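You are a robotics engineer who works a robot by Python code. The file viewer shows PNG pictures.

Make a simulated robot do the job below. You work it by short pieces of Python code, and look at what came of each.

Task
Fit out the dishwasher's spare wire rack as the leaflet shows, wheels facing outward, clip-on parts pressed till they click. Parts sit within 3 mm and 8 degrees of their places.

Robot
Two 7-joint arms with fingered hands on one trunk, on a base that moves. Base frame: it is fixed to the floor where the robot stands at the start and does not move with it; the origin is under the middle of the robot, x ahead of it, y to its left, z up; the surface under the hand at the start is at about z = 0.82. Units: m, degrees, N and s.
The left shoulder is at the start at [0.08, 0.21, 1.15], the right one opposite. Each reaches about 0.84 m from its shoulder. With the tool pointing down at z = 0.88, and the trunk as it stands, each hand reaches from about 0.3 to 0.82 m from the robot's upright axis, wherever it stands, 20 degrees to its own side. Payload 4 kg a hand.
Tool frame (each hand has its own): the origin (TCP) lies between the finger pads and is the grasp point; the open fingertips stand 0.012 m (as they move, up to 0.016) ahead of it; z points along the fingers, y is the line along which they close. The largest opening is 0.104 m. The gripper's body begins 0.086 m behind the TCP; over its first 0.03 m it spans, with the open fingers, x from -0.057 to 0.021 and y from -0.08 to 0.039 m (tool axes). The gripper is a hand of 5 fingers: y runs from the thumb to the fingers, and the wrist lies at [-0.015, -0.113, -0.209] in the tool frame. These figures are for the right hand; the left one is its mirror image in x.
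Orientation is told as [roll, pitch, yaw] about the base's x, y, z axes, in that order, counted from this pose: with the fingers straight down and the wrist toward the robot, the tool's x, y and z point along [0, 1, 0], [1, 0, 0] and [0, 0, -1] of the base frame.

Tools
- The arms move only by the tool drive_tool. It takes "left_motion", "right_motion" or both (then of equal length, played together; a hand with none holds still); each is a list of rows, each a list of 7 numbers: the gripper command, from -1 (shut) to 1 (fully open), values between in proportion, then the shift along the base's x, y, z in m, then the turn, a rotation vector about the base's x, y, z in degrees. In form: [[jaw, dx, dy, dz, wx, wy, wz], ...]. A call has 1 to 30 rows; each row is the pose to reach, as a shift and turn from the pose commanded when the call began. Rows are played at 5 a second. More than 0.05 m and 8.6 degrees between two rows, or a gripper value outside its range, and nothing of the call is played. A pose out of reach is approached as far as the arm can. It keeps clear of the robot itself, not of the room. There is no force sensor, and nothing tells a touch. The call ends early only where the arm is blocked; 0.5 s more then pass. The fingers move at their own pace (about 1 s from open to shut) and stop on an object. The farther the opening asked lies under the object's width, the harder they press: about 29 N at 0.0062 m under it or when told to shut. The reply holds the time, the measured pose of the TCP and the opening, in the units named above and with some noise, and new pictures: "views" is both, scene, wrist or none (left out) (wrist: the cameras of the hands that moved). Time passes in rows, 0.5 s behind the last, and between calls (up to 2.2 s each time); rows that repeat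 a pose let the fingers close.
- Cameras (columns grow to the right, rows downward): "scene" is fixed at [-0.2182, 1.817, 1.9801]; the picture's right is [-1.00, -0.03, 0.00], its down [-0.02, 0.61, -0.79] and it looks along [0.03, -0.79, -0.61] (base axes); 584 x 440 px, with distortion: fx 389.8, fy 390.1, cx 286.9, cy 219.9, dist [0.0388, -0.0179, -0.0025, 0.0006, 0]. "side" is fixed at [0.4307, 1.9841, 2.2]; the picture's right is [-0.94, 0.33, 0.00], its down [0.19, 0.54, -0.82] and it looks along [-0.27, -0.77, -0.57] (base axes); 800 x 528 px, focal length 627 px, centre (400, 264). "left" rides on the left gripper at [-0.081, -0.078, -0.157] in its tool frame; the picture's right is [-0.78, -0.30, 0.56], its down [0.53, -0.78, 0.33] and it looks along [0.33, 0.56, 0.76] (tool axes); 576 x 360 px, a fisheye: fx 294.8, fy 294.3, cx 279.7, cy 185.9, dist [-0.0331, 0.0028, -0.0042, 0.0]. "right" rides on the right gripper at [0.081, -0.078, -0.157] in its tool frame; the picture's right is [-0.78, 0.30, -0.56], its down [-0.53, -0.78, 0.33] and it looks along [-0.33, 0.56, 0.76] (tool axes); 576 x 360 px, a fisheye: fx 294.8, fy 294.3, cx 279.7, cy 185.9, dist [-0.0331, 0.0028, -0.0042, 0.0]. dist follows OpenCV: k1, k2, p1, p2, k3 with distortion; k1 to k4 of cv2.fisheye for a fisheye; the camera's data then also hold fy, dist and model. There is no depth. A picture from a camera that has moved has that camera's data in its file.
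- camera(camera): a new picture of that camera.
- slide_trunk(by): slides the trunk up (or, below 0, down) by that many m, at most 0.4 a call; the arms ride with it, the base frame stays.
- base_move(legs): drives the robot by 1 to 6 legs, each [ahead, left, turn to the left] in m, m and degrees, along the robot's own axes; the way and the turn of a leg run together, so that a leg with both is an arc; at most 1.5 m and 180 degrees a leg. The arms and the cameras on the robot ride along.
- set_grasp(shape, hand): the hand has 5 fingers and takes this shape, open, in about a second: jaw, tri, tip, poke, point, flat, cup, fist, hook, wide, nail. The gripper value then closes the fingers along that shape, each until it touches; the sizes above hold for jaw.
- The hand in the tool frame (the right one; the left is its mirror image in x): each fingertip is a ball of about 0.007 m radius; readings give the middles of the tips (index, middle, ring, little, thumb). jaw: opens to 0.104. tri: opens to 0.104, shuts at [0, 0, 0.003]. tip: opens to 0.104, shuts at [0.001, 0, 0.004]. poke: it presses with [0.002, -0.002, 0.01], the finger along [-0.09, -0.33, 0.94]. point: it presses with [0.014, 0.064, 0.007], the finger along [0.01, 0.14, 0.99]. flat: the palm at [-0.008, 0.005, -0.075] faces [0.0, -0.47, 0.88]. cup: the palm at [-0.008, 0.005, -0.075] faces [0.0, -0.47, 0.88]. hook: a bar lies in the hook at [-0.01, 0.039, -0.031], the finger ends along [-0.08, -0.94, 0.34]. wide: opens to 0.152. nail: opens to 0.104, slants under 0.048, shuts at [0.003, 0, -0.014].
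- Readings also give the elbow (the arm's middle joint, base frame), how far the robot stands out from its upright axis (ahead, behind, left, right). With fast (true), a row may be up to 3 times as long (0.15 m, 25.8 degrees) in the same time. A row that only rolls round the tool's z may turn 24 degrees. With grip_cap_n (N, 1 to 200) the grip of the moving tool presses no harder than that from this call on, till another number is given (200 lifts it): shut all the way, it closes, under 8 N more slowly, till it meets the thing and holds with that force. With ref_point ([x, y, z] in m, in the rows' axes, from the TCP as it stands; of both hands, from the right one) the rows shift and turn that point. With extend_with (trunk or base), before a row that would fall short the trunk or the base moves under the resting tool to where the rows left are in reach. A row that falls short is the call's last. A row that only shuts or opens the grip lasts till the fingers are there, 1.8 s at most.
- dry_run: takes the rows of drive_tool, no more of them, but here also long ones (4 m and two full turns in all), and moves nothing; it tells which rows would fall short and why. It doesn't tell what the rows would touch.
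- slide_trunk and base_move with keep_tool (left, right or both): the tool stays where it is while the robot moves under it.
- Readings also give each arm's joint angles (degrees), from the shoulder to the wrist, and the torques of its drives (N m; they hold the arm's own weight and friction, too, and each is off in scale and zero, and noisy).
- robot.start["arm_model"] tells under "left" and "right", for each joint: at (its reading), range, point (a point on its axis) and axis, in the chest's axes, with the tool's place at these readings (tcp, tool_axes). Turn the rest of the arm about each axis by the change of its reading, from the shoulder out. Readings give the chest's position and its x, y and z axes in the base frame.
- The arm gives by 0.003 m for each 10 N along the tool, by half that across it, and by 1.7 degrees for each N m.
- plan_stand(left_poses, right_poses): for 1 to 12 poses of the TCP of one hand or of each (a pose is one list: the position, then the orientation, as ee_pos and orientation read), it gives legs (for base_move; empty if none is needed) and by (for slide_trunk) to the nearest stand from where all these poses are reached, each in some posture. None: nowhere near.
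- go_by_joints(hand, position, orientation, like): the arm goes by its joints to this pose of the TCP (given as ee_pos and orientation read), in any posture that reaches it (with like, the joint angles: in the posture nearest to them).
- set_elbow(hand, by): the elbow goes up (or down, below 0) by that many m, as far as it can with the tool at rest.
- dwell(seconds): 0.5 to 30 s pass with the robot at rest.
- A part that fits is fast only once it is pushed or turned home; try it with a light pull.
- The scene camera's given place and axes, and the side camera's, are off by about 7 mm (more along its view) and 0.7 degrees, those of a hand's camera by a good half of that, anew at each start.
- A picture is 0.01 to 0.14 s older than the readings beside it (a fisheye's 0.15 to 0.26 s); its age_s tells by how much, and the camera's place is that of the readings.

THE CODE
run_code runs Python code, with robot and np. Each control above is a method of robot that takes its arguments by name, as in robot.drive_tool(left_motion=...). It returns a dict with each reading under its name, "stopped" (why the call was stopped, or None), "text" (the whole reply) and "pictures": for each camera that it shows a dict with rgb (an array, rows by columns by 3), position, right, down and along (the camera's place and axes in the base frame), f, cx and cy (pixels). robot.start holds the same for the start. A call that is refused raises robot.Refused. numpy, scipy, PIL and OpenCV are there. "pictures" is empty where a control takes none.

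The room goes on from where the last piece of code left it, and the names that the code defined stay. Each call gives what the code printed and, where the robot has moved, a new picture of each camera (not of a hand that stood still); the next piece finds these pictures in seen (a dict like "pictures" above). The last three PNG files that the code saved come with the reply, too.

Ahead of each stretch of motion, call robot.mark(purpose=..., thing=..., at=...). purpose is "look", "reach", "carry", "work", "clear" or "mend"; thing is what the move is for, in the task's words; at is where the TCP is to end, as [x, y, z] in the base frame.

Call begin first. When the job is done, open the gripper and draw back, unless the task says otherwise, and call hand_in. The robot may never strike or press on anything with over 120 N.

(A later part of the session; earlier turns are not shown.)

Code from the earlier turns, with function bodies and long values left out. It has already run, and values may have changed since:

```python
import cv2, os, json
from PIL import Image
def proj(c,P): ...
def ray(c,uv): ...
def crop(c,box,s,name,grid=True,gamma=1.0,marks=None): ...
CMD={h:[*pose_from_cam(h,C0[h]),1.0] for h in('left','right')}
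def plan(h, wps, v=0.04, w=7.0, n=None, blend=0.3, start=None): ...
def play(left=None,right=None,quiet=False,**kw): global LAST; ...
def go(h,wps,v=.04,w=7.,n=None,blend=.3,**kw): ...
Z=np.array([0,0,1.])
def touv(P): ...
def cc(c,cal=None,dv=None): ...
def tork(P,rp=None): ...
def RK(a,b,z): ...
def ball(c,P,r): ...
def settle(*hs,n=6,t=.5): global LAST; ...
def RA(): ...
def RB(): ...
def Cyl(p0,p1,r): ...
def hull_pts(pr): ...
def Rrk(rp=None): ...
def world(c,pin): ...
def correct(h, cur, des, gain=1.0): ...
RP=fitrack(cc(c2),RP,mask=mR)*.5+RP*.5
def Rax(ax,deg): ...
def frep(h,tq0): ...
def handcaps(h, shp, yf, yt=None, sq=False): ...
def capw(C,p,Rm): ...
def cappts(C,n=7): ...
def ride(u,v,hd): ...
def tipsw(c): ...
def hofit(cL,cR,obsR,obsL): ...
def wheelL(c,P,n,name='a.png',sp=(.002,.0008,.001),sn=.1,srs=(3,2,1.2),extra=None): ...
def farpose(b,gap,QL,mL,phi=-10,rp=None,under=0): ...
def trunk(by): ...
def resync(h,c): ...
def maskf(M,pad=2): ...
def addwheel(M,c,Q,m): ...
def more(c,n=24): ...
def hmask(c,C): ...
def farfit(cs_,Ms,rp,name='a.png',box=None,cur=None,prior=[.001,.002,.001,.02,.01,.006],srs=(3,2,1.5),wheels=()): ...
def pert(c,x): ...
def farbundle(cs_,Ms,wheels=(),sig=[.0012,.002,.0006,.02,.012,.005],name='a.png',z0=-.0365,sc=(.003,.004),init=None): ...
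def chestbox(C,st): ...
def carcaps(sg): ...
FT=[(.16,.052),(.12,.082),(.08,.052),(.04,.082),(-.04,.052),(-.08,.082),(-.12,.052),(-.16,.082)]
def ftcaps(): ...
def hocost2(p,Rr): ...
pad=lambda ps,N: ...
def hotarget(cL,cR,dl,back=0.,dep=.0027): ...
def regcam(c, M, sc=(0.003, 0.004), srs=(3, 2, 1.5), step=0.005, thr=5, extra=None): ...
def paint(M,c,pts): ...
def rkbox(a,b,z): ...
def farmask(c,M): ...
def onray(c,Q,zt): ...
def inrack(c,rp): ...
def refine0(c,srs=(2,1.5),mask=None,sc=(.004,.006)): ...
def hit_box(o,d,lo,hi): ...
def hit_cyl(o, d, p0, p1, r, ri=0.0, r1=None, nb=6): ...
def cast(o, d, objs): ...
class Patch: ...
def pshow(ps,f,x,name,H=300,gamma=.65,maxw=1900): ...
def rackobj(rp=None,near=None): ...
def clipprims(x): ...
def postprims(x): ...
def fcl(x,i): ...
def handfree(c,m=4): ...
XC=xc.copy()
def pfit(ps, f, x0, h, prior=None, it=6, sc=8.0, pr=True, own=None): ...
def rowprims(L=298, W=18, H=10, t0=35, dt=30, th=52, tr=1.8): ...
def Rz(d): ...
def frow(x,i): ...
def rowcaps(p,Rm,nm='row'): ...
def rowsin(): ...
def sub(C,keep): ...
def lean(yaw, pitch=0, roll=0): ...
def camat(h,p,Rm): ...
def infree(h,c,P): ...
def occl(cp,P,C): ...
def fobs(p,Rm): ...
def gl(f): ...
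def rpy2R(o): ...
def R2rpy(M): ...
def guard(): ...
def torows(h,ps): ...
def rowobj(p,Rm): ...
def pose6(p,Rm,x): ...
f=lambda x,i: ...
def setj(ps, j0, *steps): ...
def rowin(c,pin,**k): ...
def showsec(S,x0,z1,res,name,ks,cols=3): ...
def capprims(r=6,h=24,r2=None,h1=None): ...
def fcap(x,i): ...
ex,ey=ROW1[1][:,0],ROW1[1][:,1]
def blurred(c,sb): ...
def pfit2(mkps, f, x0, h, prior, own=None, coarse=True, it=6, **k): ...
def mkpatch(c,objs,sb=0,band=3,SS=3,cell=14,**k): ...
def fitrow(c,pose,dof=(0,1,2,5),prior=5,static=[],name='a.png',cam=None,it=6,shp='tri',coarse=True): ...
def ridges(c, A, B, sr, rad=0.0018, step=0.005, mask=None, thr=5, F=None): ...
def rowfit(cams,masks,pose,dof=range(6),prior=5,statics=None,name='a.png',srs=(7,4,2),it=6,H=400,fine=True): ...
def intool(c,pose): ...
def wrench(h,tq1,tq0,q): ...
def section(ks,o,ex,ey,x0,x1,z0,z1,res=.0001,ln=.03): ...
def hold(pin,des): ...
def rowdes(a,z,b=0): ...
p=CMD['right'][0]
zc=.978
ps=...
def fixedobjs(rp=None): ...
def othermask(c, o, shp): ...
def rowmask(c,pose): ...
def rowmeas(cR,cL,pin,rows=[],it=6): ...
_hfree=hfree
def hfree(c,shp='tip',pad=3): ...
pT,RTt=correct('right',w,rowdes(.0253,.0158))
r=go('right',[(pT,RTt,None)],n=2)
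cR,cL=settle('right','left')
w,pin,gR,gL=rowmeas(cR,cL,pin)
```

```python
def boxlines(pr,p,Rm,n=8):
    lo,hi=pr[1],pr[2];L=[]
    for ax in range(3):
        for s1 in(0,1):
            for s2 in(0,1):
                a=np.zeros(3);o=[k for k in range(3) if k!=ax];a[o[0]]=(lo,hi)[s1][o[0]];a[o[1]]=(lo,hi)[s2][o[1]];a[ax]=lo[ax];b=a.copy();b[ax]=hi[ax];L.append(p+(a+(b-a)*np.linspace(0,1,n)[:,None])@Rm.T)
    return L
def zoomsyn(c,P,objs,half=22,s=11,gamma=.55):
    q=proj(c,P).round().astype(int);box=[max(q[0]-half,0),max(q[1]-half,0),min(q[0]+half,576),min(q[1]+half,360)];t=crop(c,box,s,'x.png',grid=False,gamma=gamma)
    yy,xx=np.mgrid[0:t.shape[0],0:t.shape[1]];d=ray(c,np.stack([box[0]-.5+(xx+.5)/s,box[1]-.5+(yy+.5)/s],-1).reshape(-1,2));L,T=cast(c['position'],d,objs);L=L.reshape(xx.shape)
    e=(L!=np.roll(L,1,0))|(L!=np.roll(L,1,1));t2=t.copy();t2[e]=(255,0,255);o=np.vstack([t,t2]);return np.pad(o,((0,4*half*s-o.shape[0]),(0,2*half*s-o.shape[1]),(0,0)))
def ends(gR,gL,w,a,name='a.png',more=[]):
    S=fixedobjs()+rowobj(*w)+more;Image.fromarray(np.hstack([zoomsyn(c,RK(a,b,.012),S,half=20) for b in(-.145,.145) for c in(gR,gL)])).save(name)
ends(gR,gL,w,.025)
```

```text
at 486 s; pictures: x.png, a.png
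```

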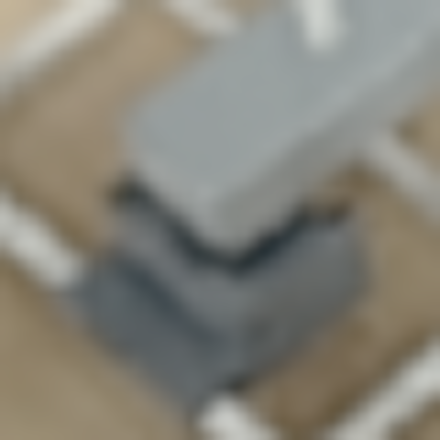

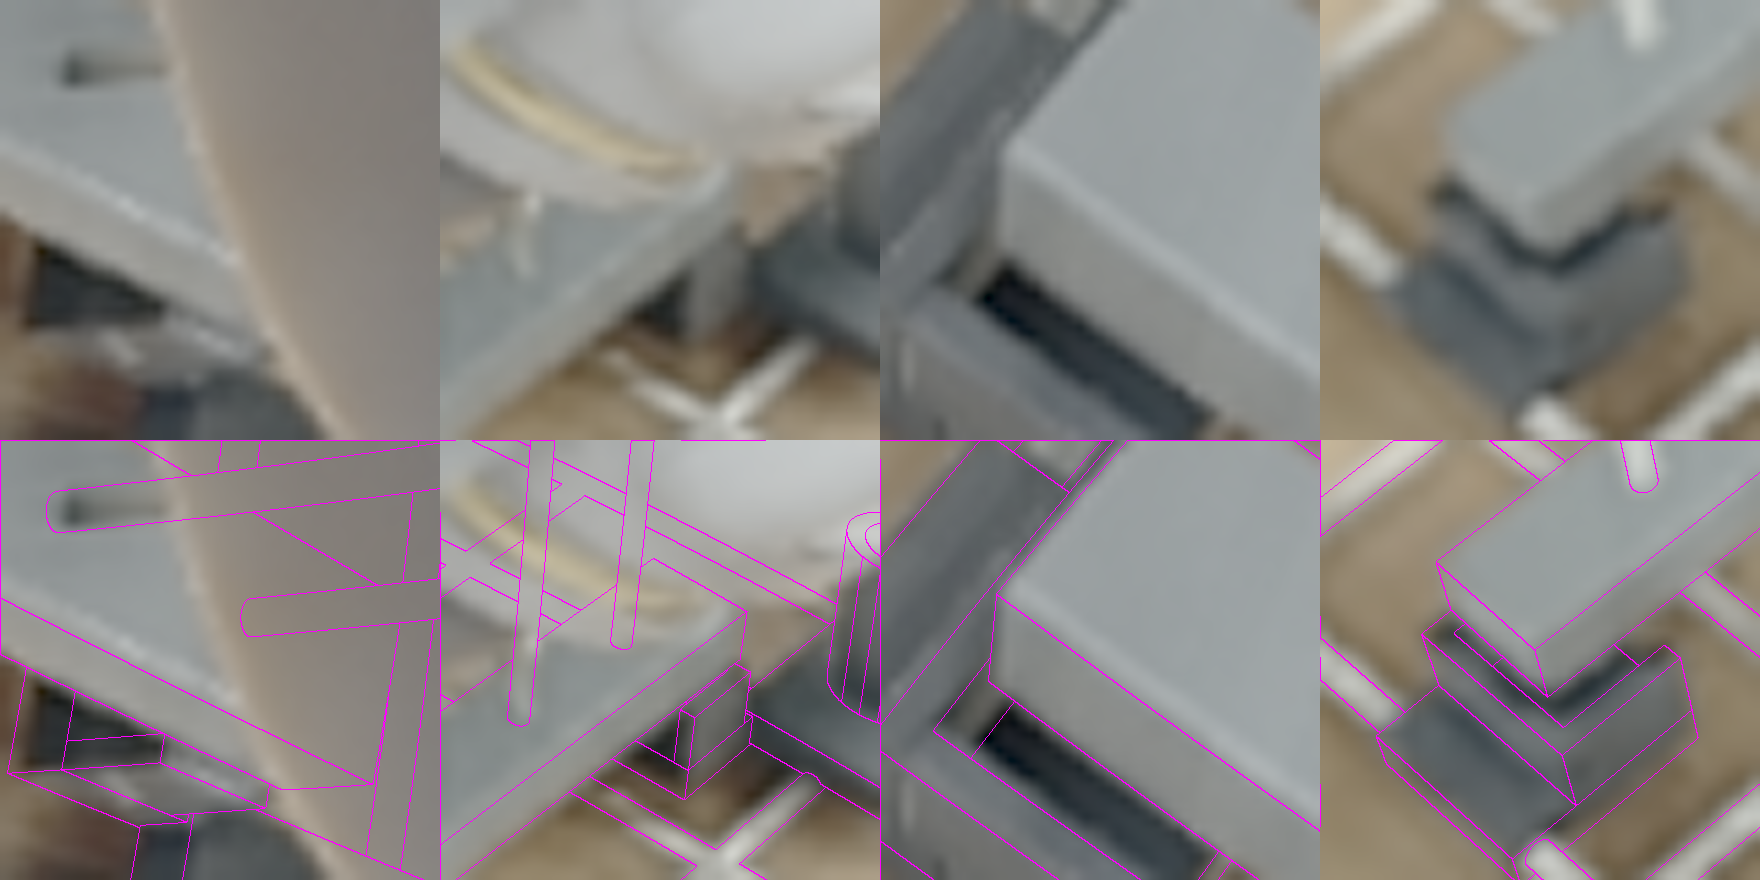

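```python
def rowends(A,B,roll=0):
    A,B=RK(*np.array(A)*1e-3),RK(*np.array(B)*1e-3);x=(B-A)/np.linalg.norm(B-A);y=np.cross(Z,x);y/=np.linalg.norm(y);Rm=np.array([x,y,np.cross(x,y)]).T
    return (A+B)/2,Rm@Rax([1,0,0],roll)
pT,RTt=correct('right',w,rowends((25.3,149.7,15.2),(25.3,-150.3,17.2),1));r=go('right',[(pT,RTt,None)],n=2)
cR,cL=settle('right','left');w,pin,gR,gL=rowmeas(cR,cL,pin);tq0=cR['tq']
```

```text
right t 486.2 pos [0.7086, 0.2886, 0.8563] [-1.7, -0.8, -7.6] err mm [-0.7 -2.  -0.3] deg [0.1 0.2 0.2] w 0.011 q [-40.2, 41.3, -29.9, 45.5, -18.7, -76.7, 81.4]
shot R108
  right act-cmd [-0.1 -0.3 -0.5] [-0.09  0.09  0.06] read-cmd [-1.  -2.  -0.2] w 0.0111 tips [[8.9, 12.5, 4.3], [-10.3, 13.2, 4.0], [1.7, -14.3, 3.4]]
shot L99
  left act-cmd [-2.   0.8 -0.4] [-0.26  0.03  0.37] read-cmd [-2.3 -0.  -0.8] w 0.0379 tips [[0.2, 25.2, 3.7], [8.8, -3.1, -47.3], [0.5, -26.0, 3.1]]
fitrack n 300 med 0.15 uvz [0.6479 0.3468 0.8289] yaw -8.23 []
reg R108 492 shift(a,b,z) [-1.4 -0.1 -0.3] [ 0.14 -0.05  0.05]
fitrack n 677 med 0.13 uvz [0.6462 0.3477 0.83  ] yaw -8.15 []
reg L99 1117 shift(a,b,z) [-0.2 -1.  -2. ] [ 0.02 -0.3  -0.01]
tines [25, 23] [ 0.55  0.21  0.   -0.65 -1.11 -1.25]
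pfit it 4 rms 8.6 x [-0.02, -0.55, -0.02, 0.56, 0.47, -1.58] sd [0.02, 0.04, 0.06, 0.04, 0.06, 0.04]
end [ 26.16 149.04  13.16] end [  22.71 -150.91   17.29] roll 0.8
at 487 s; pictures: scene, side, a.png
```

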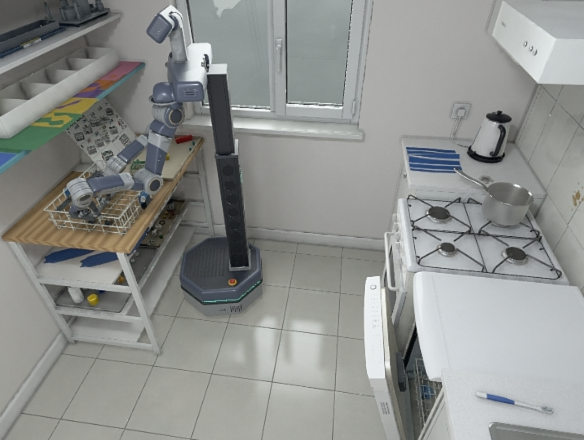

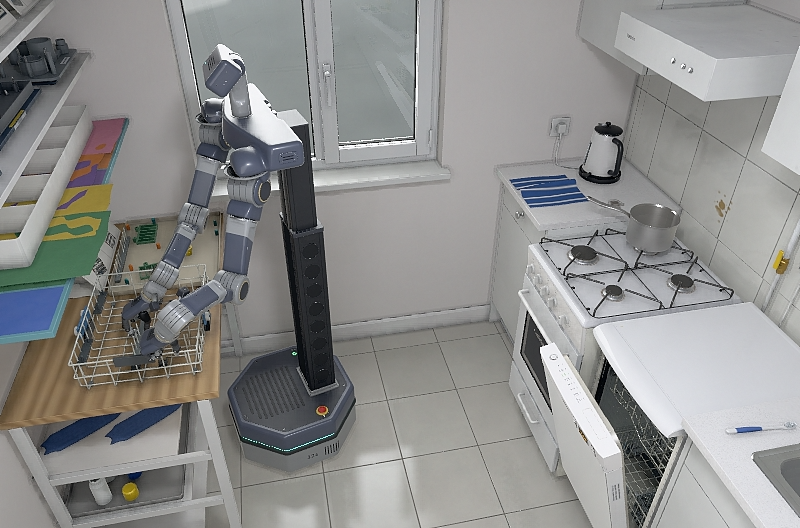

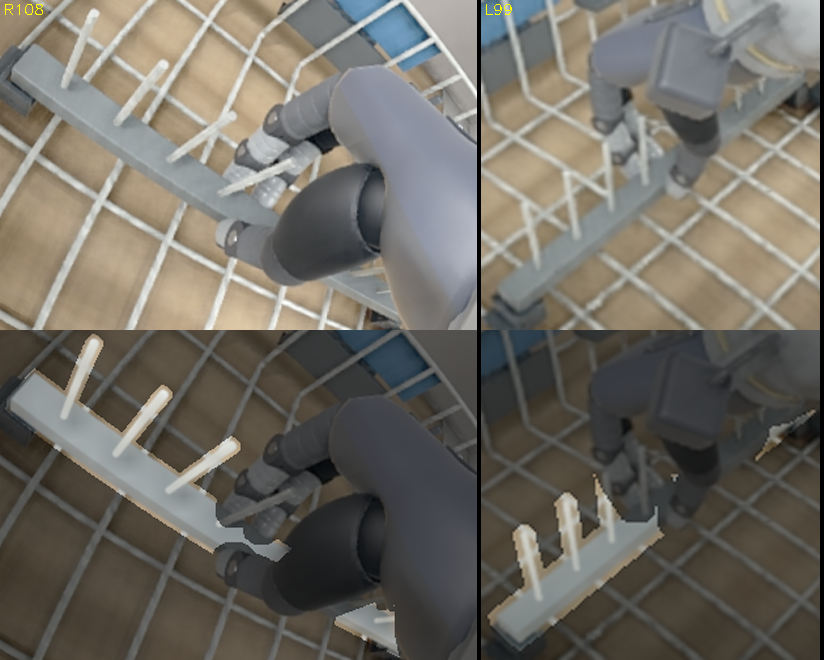

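```python
r=go('right',[(CMD['right'][0]+RB()*.0013-Z*.0005,None,None),(CMD['right'][0]+RB()*.0013-Z*.003,None,None)],n=3);F=frep('right',tq0)
cR,cL=settle('right','left');w,pin,gR,gL=rowmeas(cR,cL,pin);ends(gR,gL,w,.025,'b.png')
```

```text
right t 487.6 pos [0.708, 0.2912, 0.8529] [-1.7, -0.8, -7.6] err mm [-1.5 -0.7 -0.7] deg [0.1 0.2 0.2] w 0.0105 q [-40.6, 41.6, -29.9, 44.4, -18.7, -76.2, 81.9]
  F(a,b,z) [ 0.2 -0.4 -0.1] err [-1.4 -0.9 -0.7] w 0.0105
shot R109
  right act-cmd [-1.  -1.3  0.3] [-0.15  0.04  0.07] read-cmd [-1.5 -0.6 -0.6] w 0.0105 tips [[8.9, 12.5, 4.3], [-10.3, 13.2, 4.0], [1.7, -14.3, 3.4]]
shot L100
  left act-cmd [-2.   0.7 -0.4] [-0.26  0.04  0.37] read-cmd [-2.3 -0.  -0.8] w 0.0379 tips [[0.2, 25.2, 3.7], [8.8, -3.1, -47.3], [0.5, -26.0, 3.1]]
fitrack n 301 med 0.15 uvz [0.6473 0.3456 0.8299] yaw -8.15 []
reg R109 488 shift(a,b,z) [-0.8  1.  -1.2] [ 0.19  0.01 -0.02]
fitrack n 675 med 0.14 uvz [0.6462 0.3476 0.83  ] yaw -8.15 []
reg L100 1120 shift(a,b,z) [-0.1 -0.9 -1.9] [ 0.02 -0.3  -0.01]
tines [26, 24] [ 0.16  0.24 -0.   -0.45  2.53  1.46]
pfit it 4 rms 8.8 x [-0.16, 0.09, -0.5, -0.09, 1.11, 0.08] sd [0.02, 0.04, 0.06, 0.04, 0.05, 0.04]
end [ 24.82 150.35  13.3 ] end [  24.37 -149.63    9.84] roll 0.3
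at 488 s; pictures: scene, right, side, a.png, x.png, b.png
```

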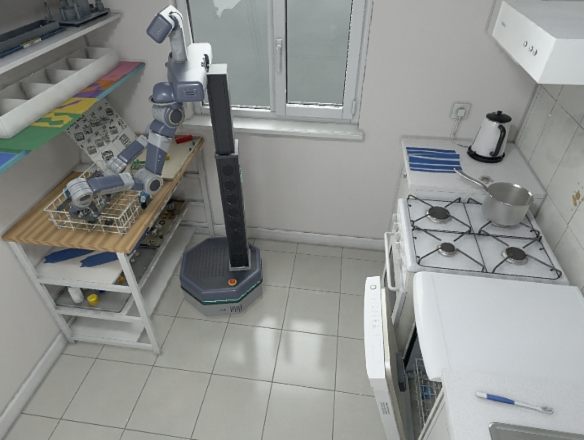

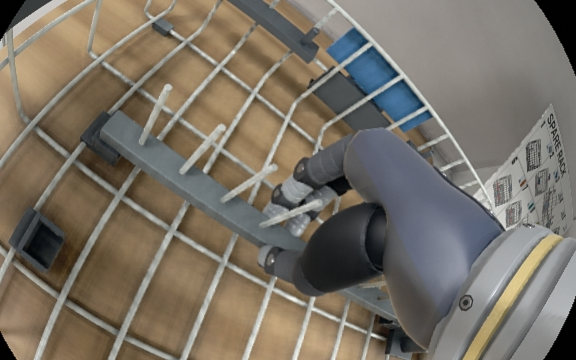

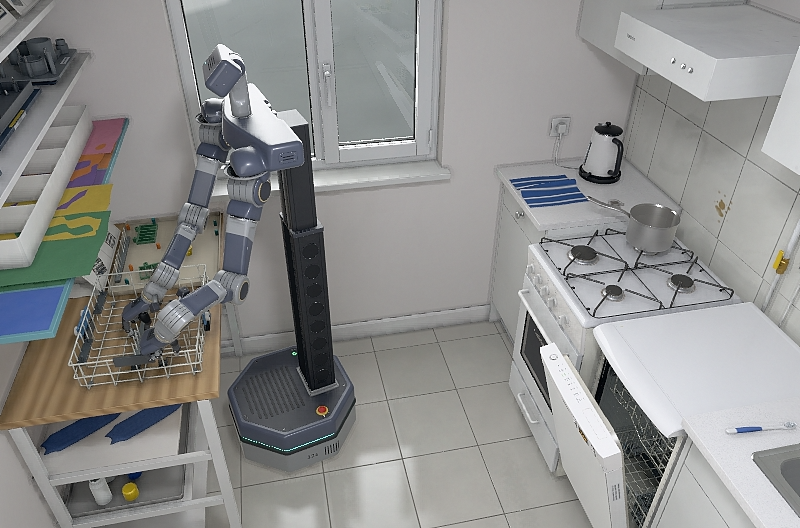

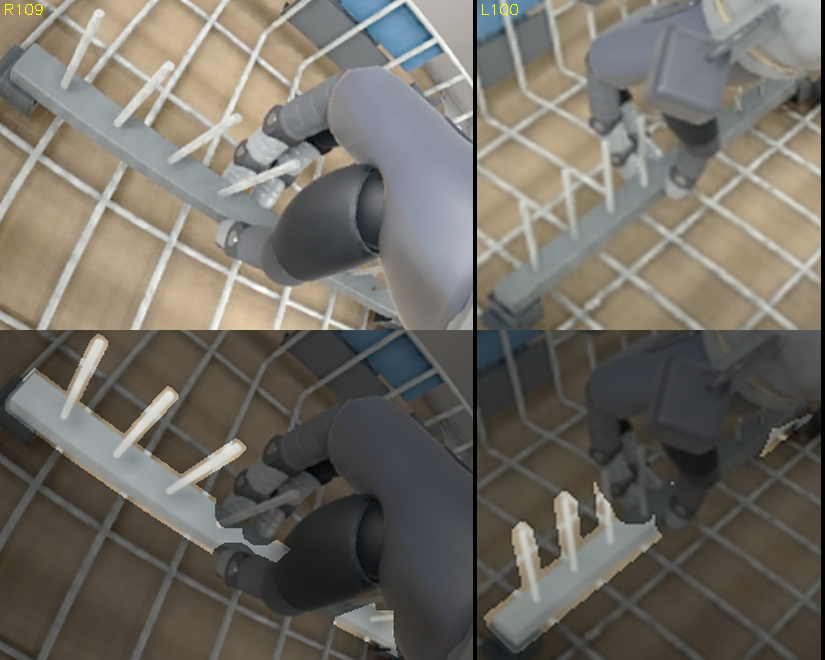

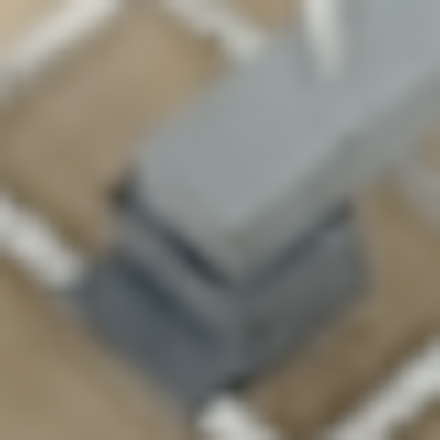

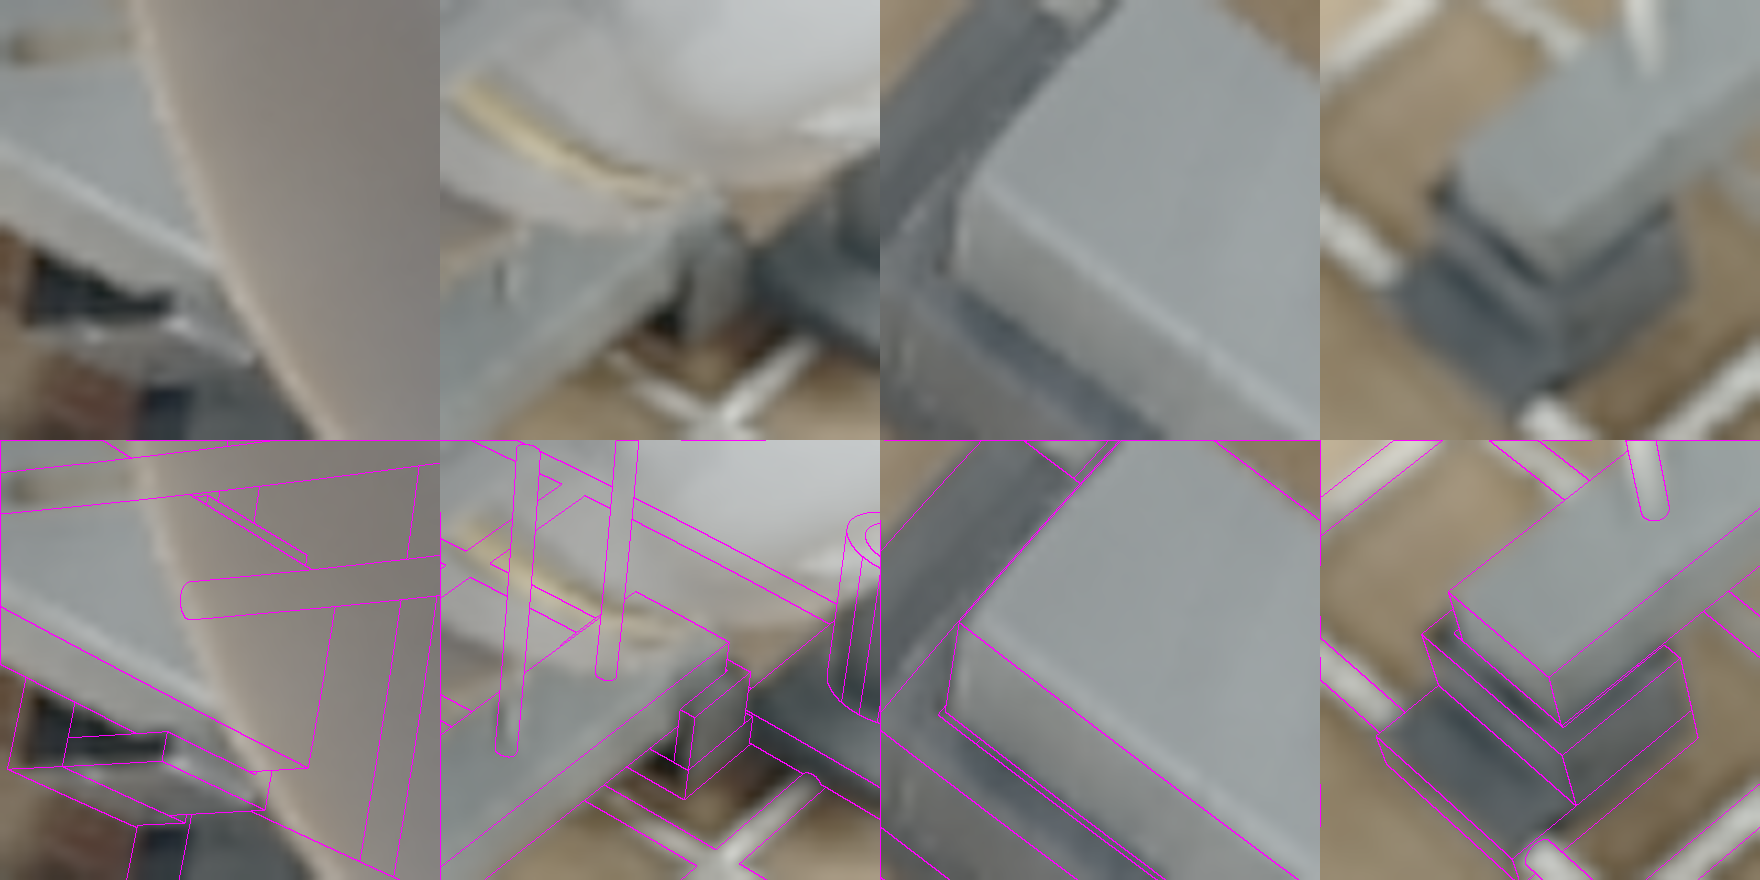

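```python
r=go('right',[(CMD['right'][0]-RB()*.0011+RA()*.0003-Z*.0007,None,None),(CMD['right'][0]-RB()*.0009+RA()*.0003-Z*.003,None,None)],n=3);F=frep('right',tq0)
cR,cL=settle('right','left');w,pin,gR,gL=rowmeas(cR,cL,pin);ends(gR,gL,w,.025,'b.png')
```

```text
right t 489.1 pos [0.7073, 0.2908, 0.8496] [-1.7, -0.8, -7.6] err mm [-2.4 -0.2 -1. ] deg [0.1 0.2 0.2] w 0.0104 q [-40.7, 41.6, -29.9, 43.8, -18.7, -75.8, 82.2]
  F(a,b,z) [ 0.4 -0.4  0.1] err [-2.4 -0.5 -1. ] w 0.0104
shot R110
  right act-cmd [-0.7 -0.9  0.9] [-0.12  0.17  0.06] read-cmd [-2.3 -0.1 -0.9] w 0.0104 tips [[9.7, 12.8, 3.4], [-10.3, 13.2, 4.0], [-0.1, -13.9, 2.8]]
shot L101
  left act-cmd [-2.   0.7 -0.4] [-0.26  0.03  0.37] read-cmd [-2.3 -0.  -0.8] w 0.0379 tips [[0.2, 25.2, 3.7], [8.8, -3.1, -47.3], [0.5, -26.0, 3.1]]
fitrack n 289 med 0.18 uvz [0.6476 0.3452 0.8301] yaw -8.08 []
reg R110 478 shift(a,b,z) [-1.1  1.4 -1.6] [ 0.19 -0.13 -0.08]
fitrack n 666 med 0.13 uvz [0.6461 0.3476 0.83  ] yaw -8.15 []
reg L101 1108 shift(a,b,z) [-0.1 -1.  -2. ] [ 0.02 -0.3  -0.01]
tines [25, 22] [-0.22  0.09  0.    0.24  0.72  0.35]
pfit it 2 rms 9.0 x [0.01, -0.18, -0.14, -0.55, 0.53, -0.04] sd [0.02, 0.03, 0.06, 0.05, 0.06, 0.04]
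end [ 24.82 150.42  11.79] end [  24.65 -149.52    5.7 ] roll -0.0
at 490 s; pictures: scene, side, a.png, x.png, b.png
```

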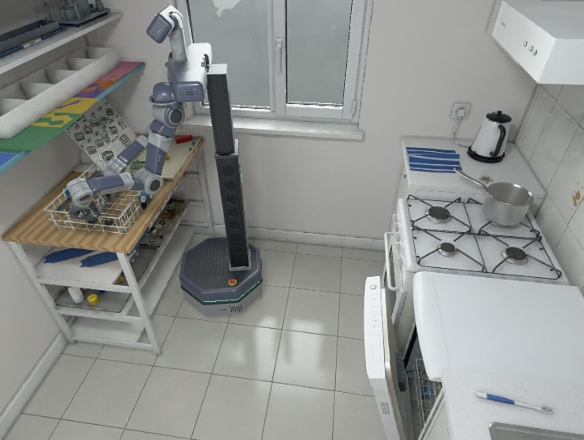

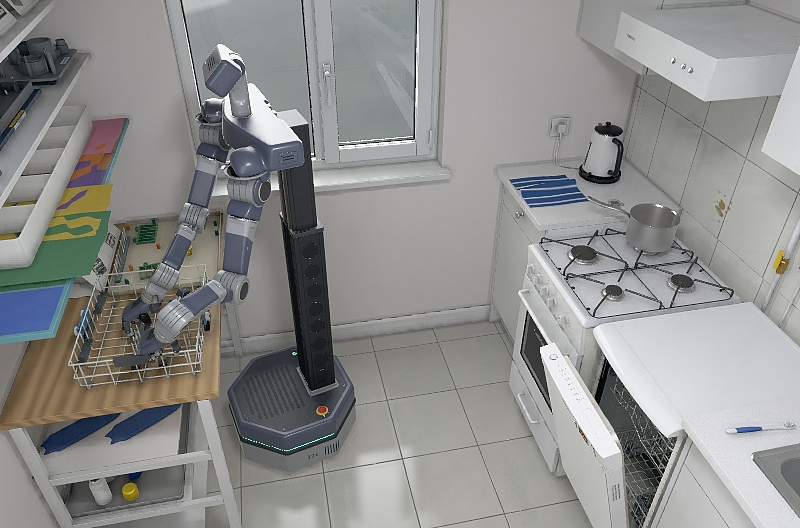

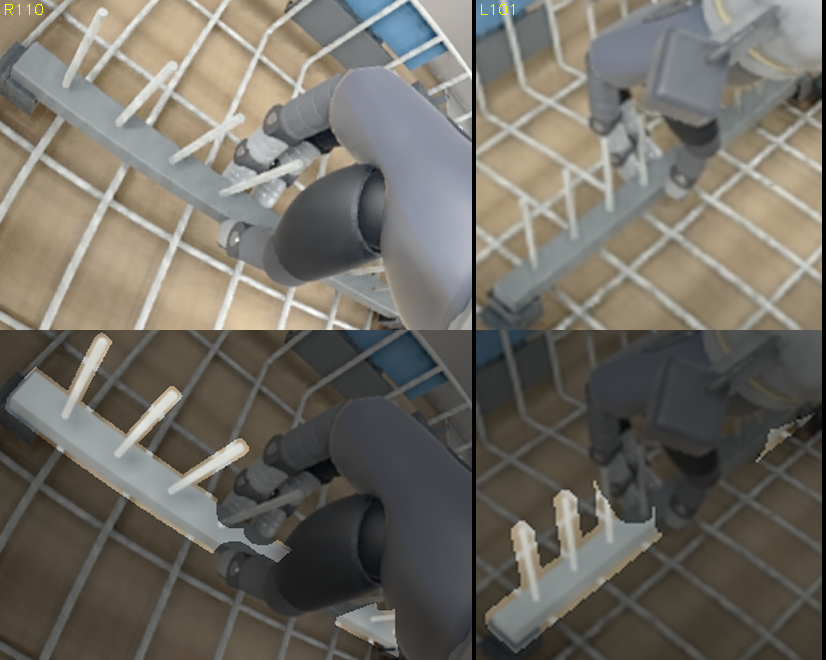

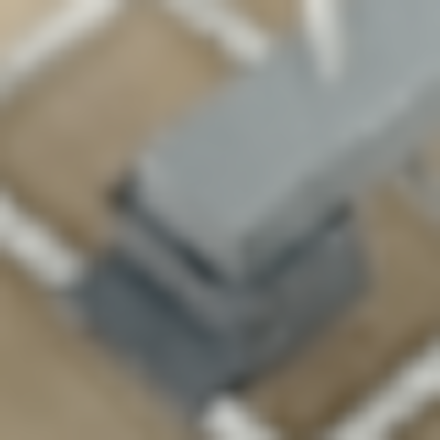

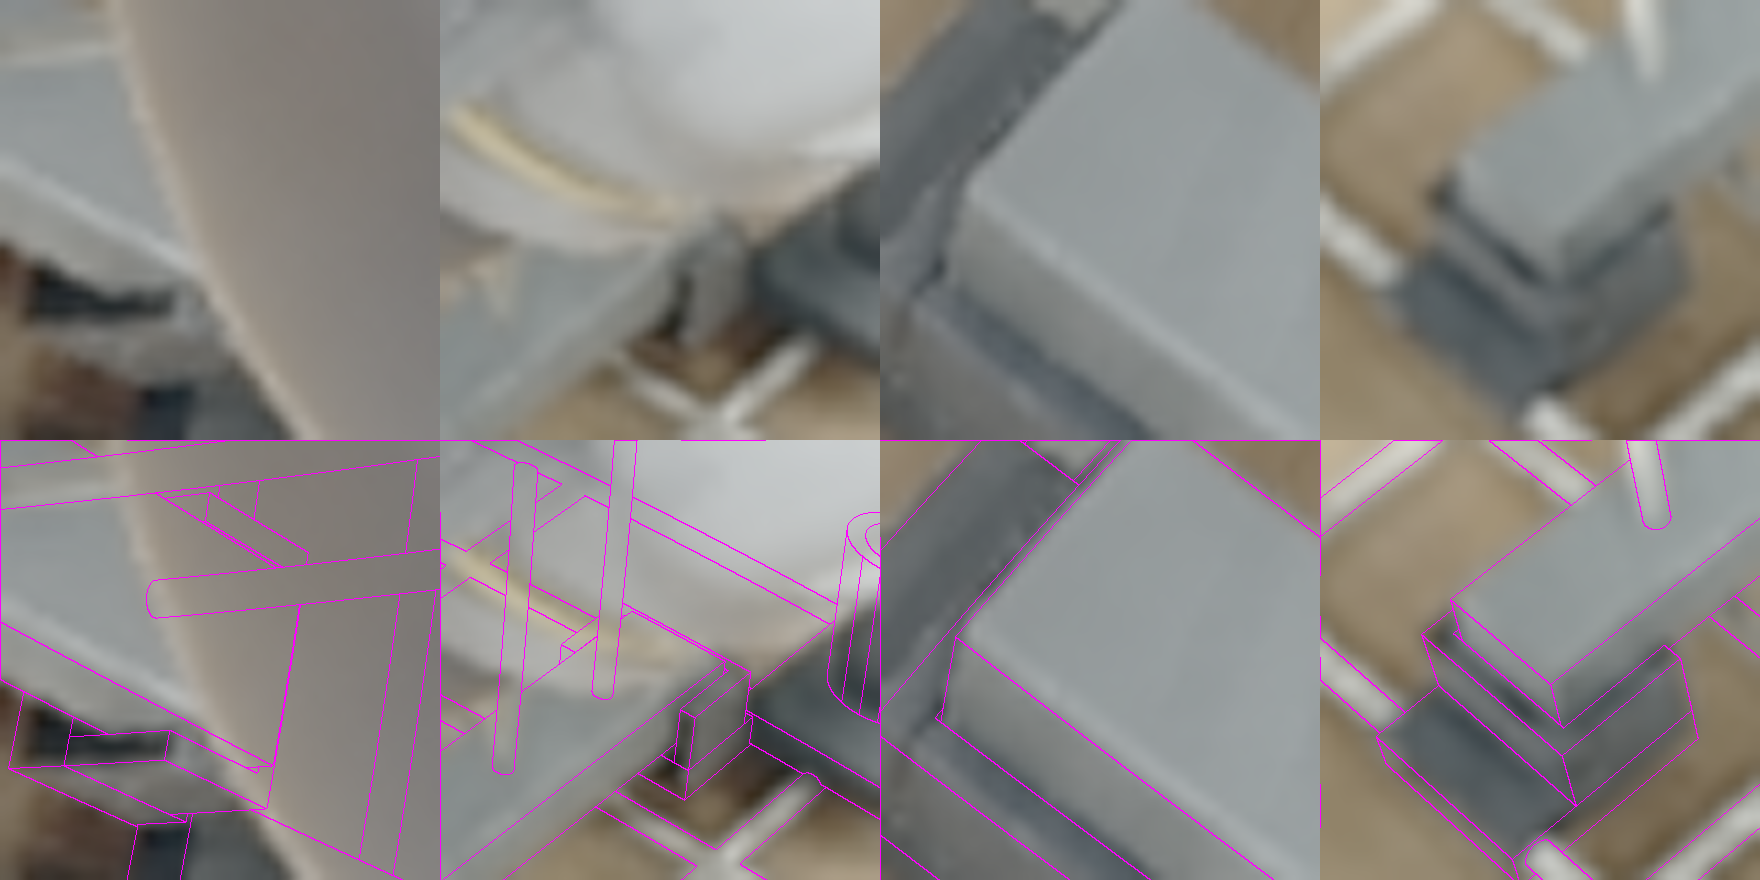

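```python
robot.mark(purpose='work',thing='tine row',at=(CMD['right'][0]-Z*.01).tolist())
r=go('right',[(CMD['right'][0]-RB()*.0006-Z*.0065,None,None)],n=3);F=frep('right',tq0)
cR,cL=settle('right','left');w,pin,gR,gL=rowmeas(cR,cL,pin);F=frep('right',tq0);print((pin[0]*1e3).round(1))
```

```text
right t 490.3 pos [0.7091, 0.2904, 0.8456] [-1.5, -0.9, -7.7] err mm [-0.5  0.   1.5] deg [0.2 0.  0.1] w 0.0105 q [-40.9, 41.7, -29.9, 42.7, -18.8, -74.8, 82.7]
  F(a,b,z) [-0.3  0.   3.6] err [-0.5 -0.1  1.5] w 0.0105
shot R111
  right act-cmd [1.  0.9 2.6] [ 0.07 -0.01  0.01] read-cmd [-0.5  0.1  1.5] w 0.0105 tips [[9.7, 12.8, 3.4], [-10.3, 13.2, 4.0], [-0.1, -13.9, 2.8]]
shot L102
  left act-cmd [-2.2  0.7 -0.4] [-0.27  0.03  0.37] read-cmd [-2.5 -0.1 -0.8] w 0.0379 tips [[0.2, 25.2, 3.7], [8.8, -3.1, -47.3], [0.5, -26.0, 3.1]]
fitrack n 291 med 0.14 uvz [0.6483 0.3465 0.8298] yaw -8.21 []
reg R111 477 shift(a,b,z) [-1.8  0.2 -1.1] [ 0.1  -0.04  0.02]
fitrack n 666 med 0.15 uvz [0.6462 0.3476 0.83  ] yaw -8.16 []
reg L102 1101 shift(a,b,z) [-0.3 -1.  -2. ] [ 0.02 -0.32  0.  ]
tines [25, 23] [-0.02 -0.13  0.   -0.04 -3.01  0.23]
pfit it 3 rms 8.7 x [0.21, 0.0, 0.82, -0.07, -0.3, -0.26] sd [0.02, 0.04, 0.06, 0.04, 0.06, 0.04]
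end [ 25.3  150.57   5.15] end [  25.37 -149.43    5.39] roll -0.0
  F(a,b,z) [-0.5  0.1  3.9] err [-0.5  0.   1.5] w 0.0105
[-19.9  -1.   12.1]
at 491 s; pictures: scene, right, side, a.png
```

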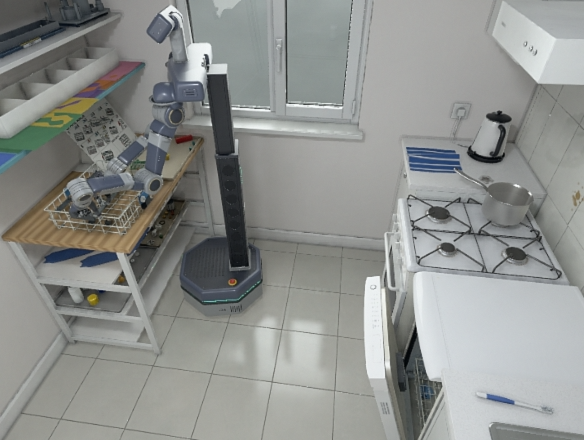

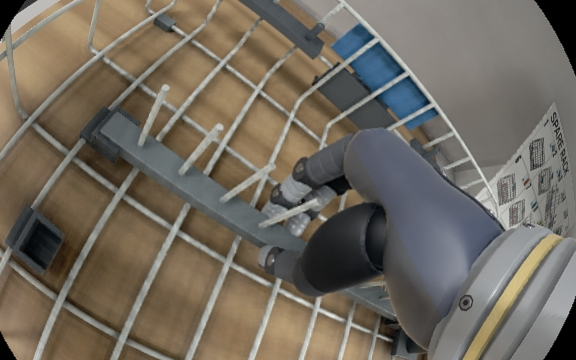

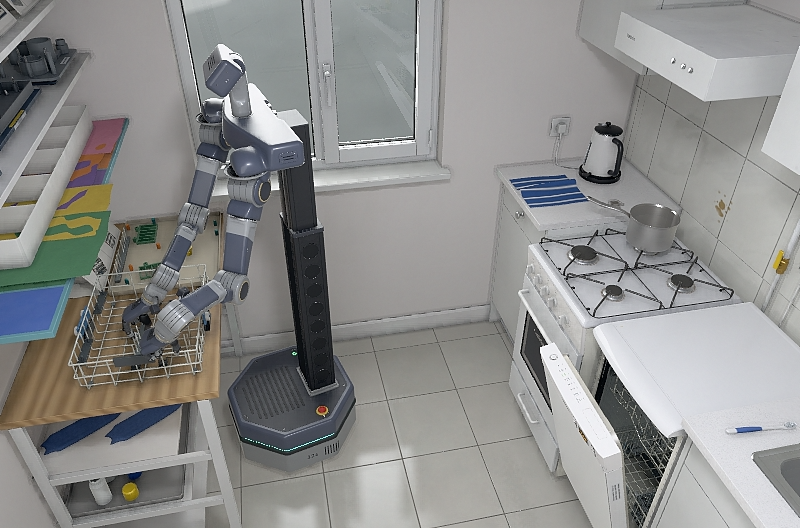

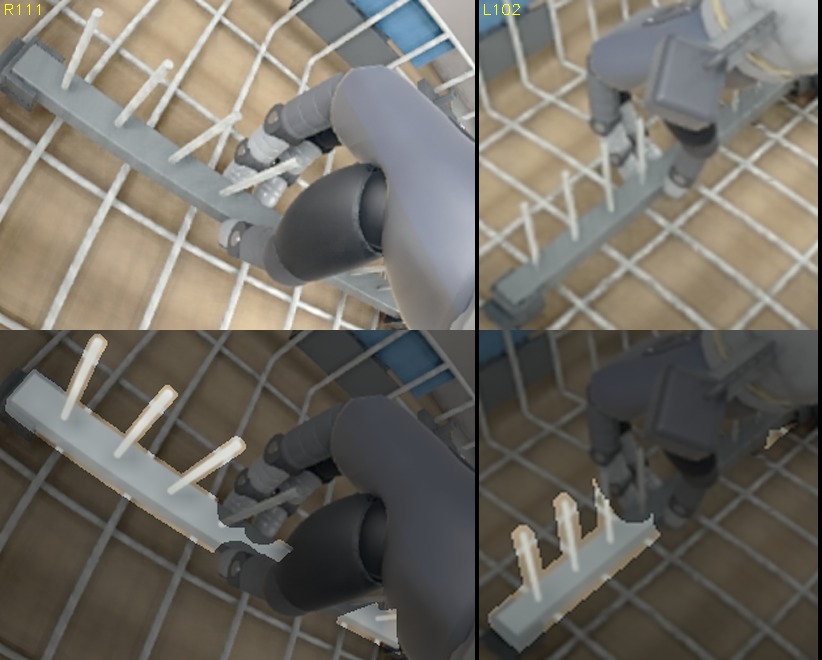

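```python
for dz in(.003,.0025):
    r=go('right',[(CMD['right'][0]-Z*dz,None,None)],n=2,quiet=True);F=frep('right',tq0);print(r['right_ee_pos'])
cR,cL=settle('right','left');w,pin,gR,gL=rowmeas(cR,cL,pin);F=frep('right',tq0);print((pin[0]*1e3).round(1))
```

```text
F(a,b,z) [-1.1 -1.3  9.8] err [-0.1  0.1  4. ] w 0.0106
[0.7095, 0.2905, 0.8451]
  F(a,b,z) [-0.8 -2.2 14. ] err [0.4 0.3 6.8] w 0.0113
[0.7101, 0.2906, 0.8454]
shot R112
  right act-cmd [1.5 0.9 7.2] [ 0.16 -0.22 -0.09] read-cmd [0.4 0.2 6.8] w 0.0113 tips [[9.2, 11.5, 4.0], [-9.8, 11.6, 4.2], [1.0, -15.6, 3.1]]
shot L103
  left act-cmd [-2.4 -0.1 -2.1] [-0.22 -0.03  0.35] read-cmd [-1.9  0.9 -0.1] w 0.0379 tips [[0.2, 25.2, 3.7], [8.8, -3.1, -47.3], [0.5, -26.0, 3.1]]
fitrack n 292 med 0.17 uvz [0.6483 0.3463 0.8299] yaw -8.21 []
reg R112 481 shift(a,b,z) [-1.8  0.4 -1.2] [ 0.14 -0.01  0.03]
fitrack n 663 med 0.14 uvz [0.6464 0.3472 0.8279] yaw -8.18 []
reg L103 1110 shift(a,b,z) [-0.5 -0.6 -0. ] [-0.01 -0.29  0.02]
tines [26, 23] [ 0.22 -0.34  0.   -0.23 -0.49  0.99]
pfit it 4 rms 8.4 x [0.12, -0.18, 1.1, -0.01, 0.01, -0.71] sd [0.02, 0.04, 0.06, 0.05, 0.06, 0.04]
end [ 25.25 150.55   5.08] end [  25.4  -149.45    5.51] roll -0.1
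  F(a,b,z) [-0.4 -1.7 13.5] err [0.4 0.3 6.8] w 0.0113
[-20.2  -1.5  11. ]
at 493 s; pictures: scene, side, a.png
```

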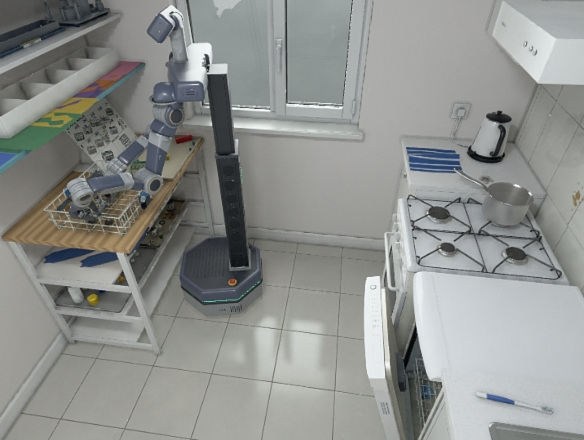

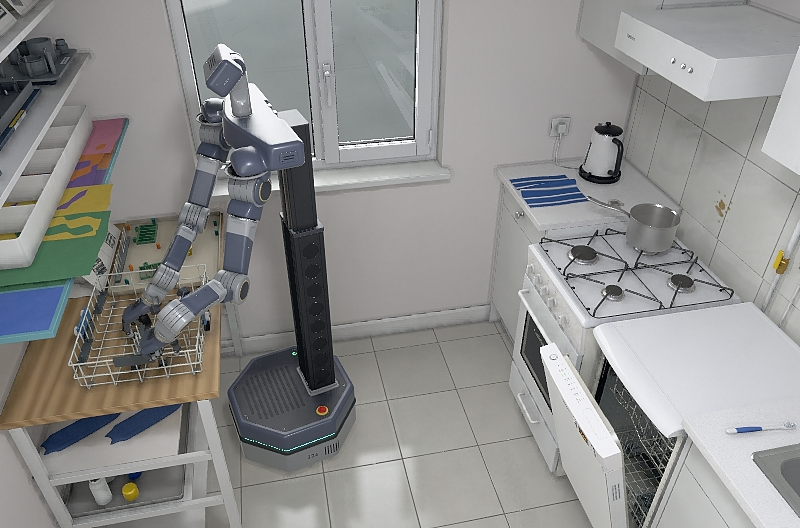

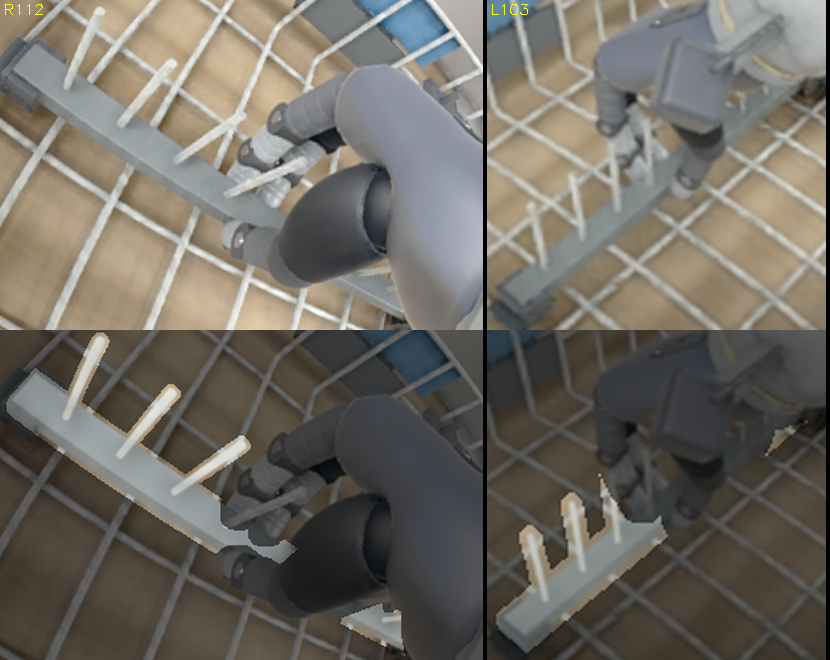

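```python
r=go('right',[(CMD['right'][0]+Z*.0095,None,None)],n=3,quiet=True);F=frep('right',tq0);print(r['right_ee_pos'])
cR,cL=settle('right','left');w,pin,gR,gL=rowmeas(cR,cL,pin);F=frep('right',tq0);print((pin[0]*1e3).round(1));ends(gR,gL,w,.025,'b.png')
```

```text
F(a,b,z) [ 1.6  0.4 -0.9] err [-0.5 -2.  -1. ] w 0.0112
[0.7088, 0.2885, 0.8471]
shot R113
  right act-cmd [ 0.  -0.3 -0.6] [-0.17  0.13 -0.1 ] read-cmd [-0.6 -1.7 -0.7] w 0.0112 tips [[9.2, 11.5, 4.0], [-10.3, 13.2, 3.7], [1.0, -15.6, 3.1]]
shot L104
  left act-cmd [-0.4 -0.5 -2.1] [-0.19 -0.04  0.34] read-cmd [-1.   1.4 -1.4] w 0.0379 tips [[0.2, 25.2, 3.7], [8.8, -3.1, -47.3], [0.5, -26.0, 3.1]]
fitrack n 294 med 0.17 uvz [0.6476 0.3463 0.8293] yaw -8.20 []
reg R113 482 shift(a,b,z) [-1.1  0.4 -0.7] [ 0.18 -0.06  0.04]
fitrack n 666 med 0.12 uvz [0.6479 0.3466 0.828 ] yaw -8.20 []
reg L104 1120 shift(a,b,z) [-1.9  0.1 -0.2] [-0.06 -0.24  0.02]
tines [25, 22] [-0.33  0.53  0.01  0.82  0.29  0.9 ]
pfit it 3 rms 8.9 x [0.07, -0.24, -1.28, 0.14, 0.24, -0.89] sd [0.02, 0.04, 0.06, 0.04, 0.05, 0.04]
end [ 24.88 149.35   5.74] end [  25.03 -150.64    6.79] roll 0.6
  F(a,b,z) [ 0.9 -0.5 -0.3] err [-0.4 -1.7 -0.7] w 0.0112
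[-20.   -1.2  12.3]
at 494 s; pictures: scene, side, a.png, x.png, b.png
```

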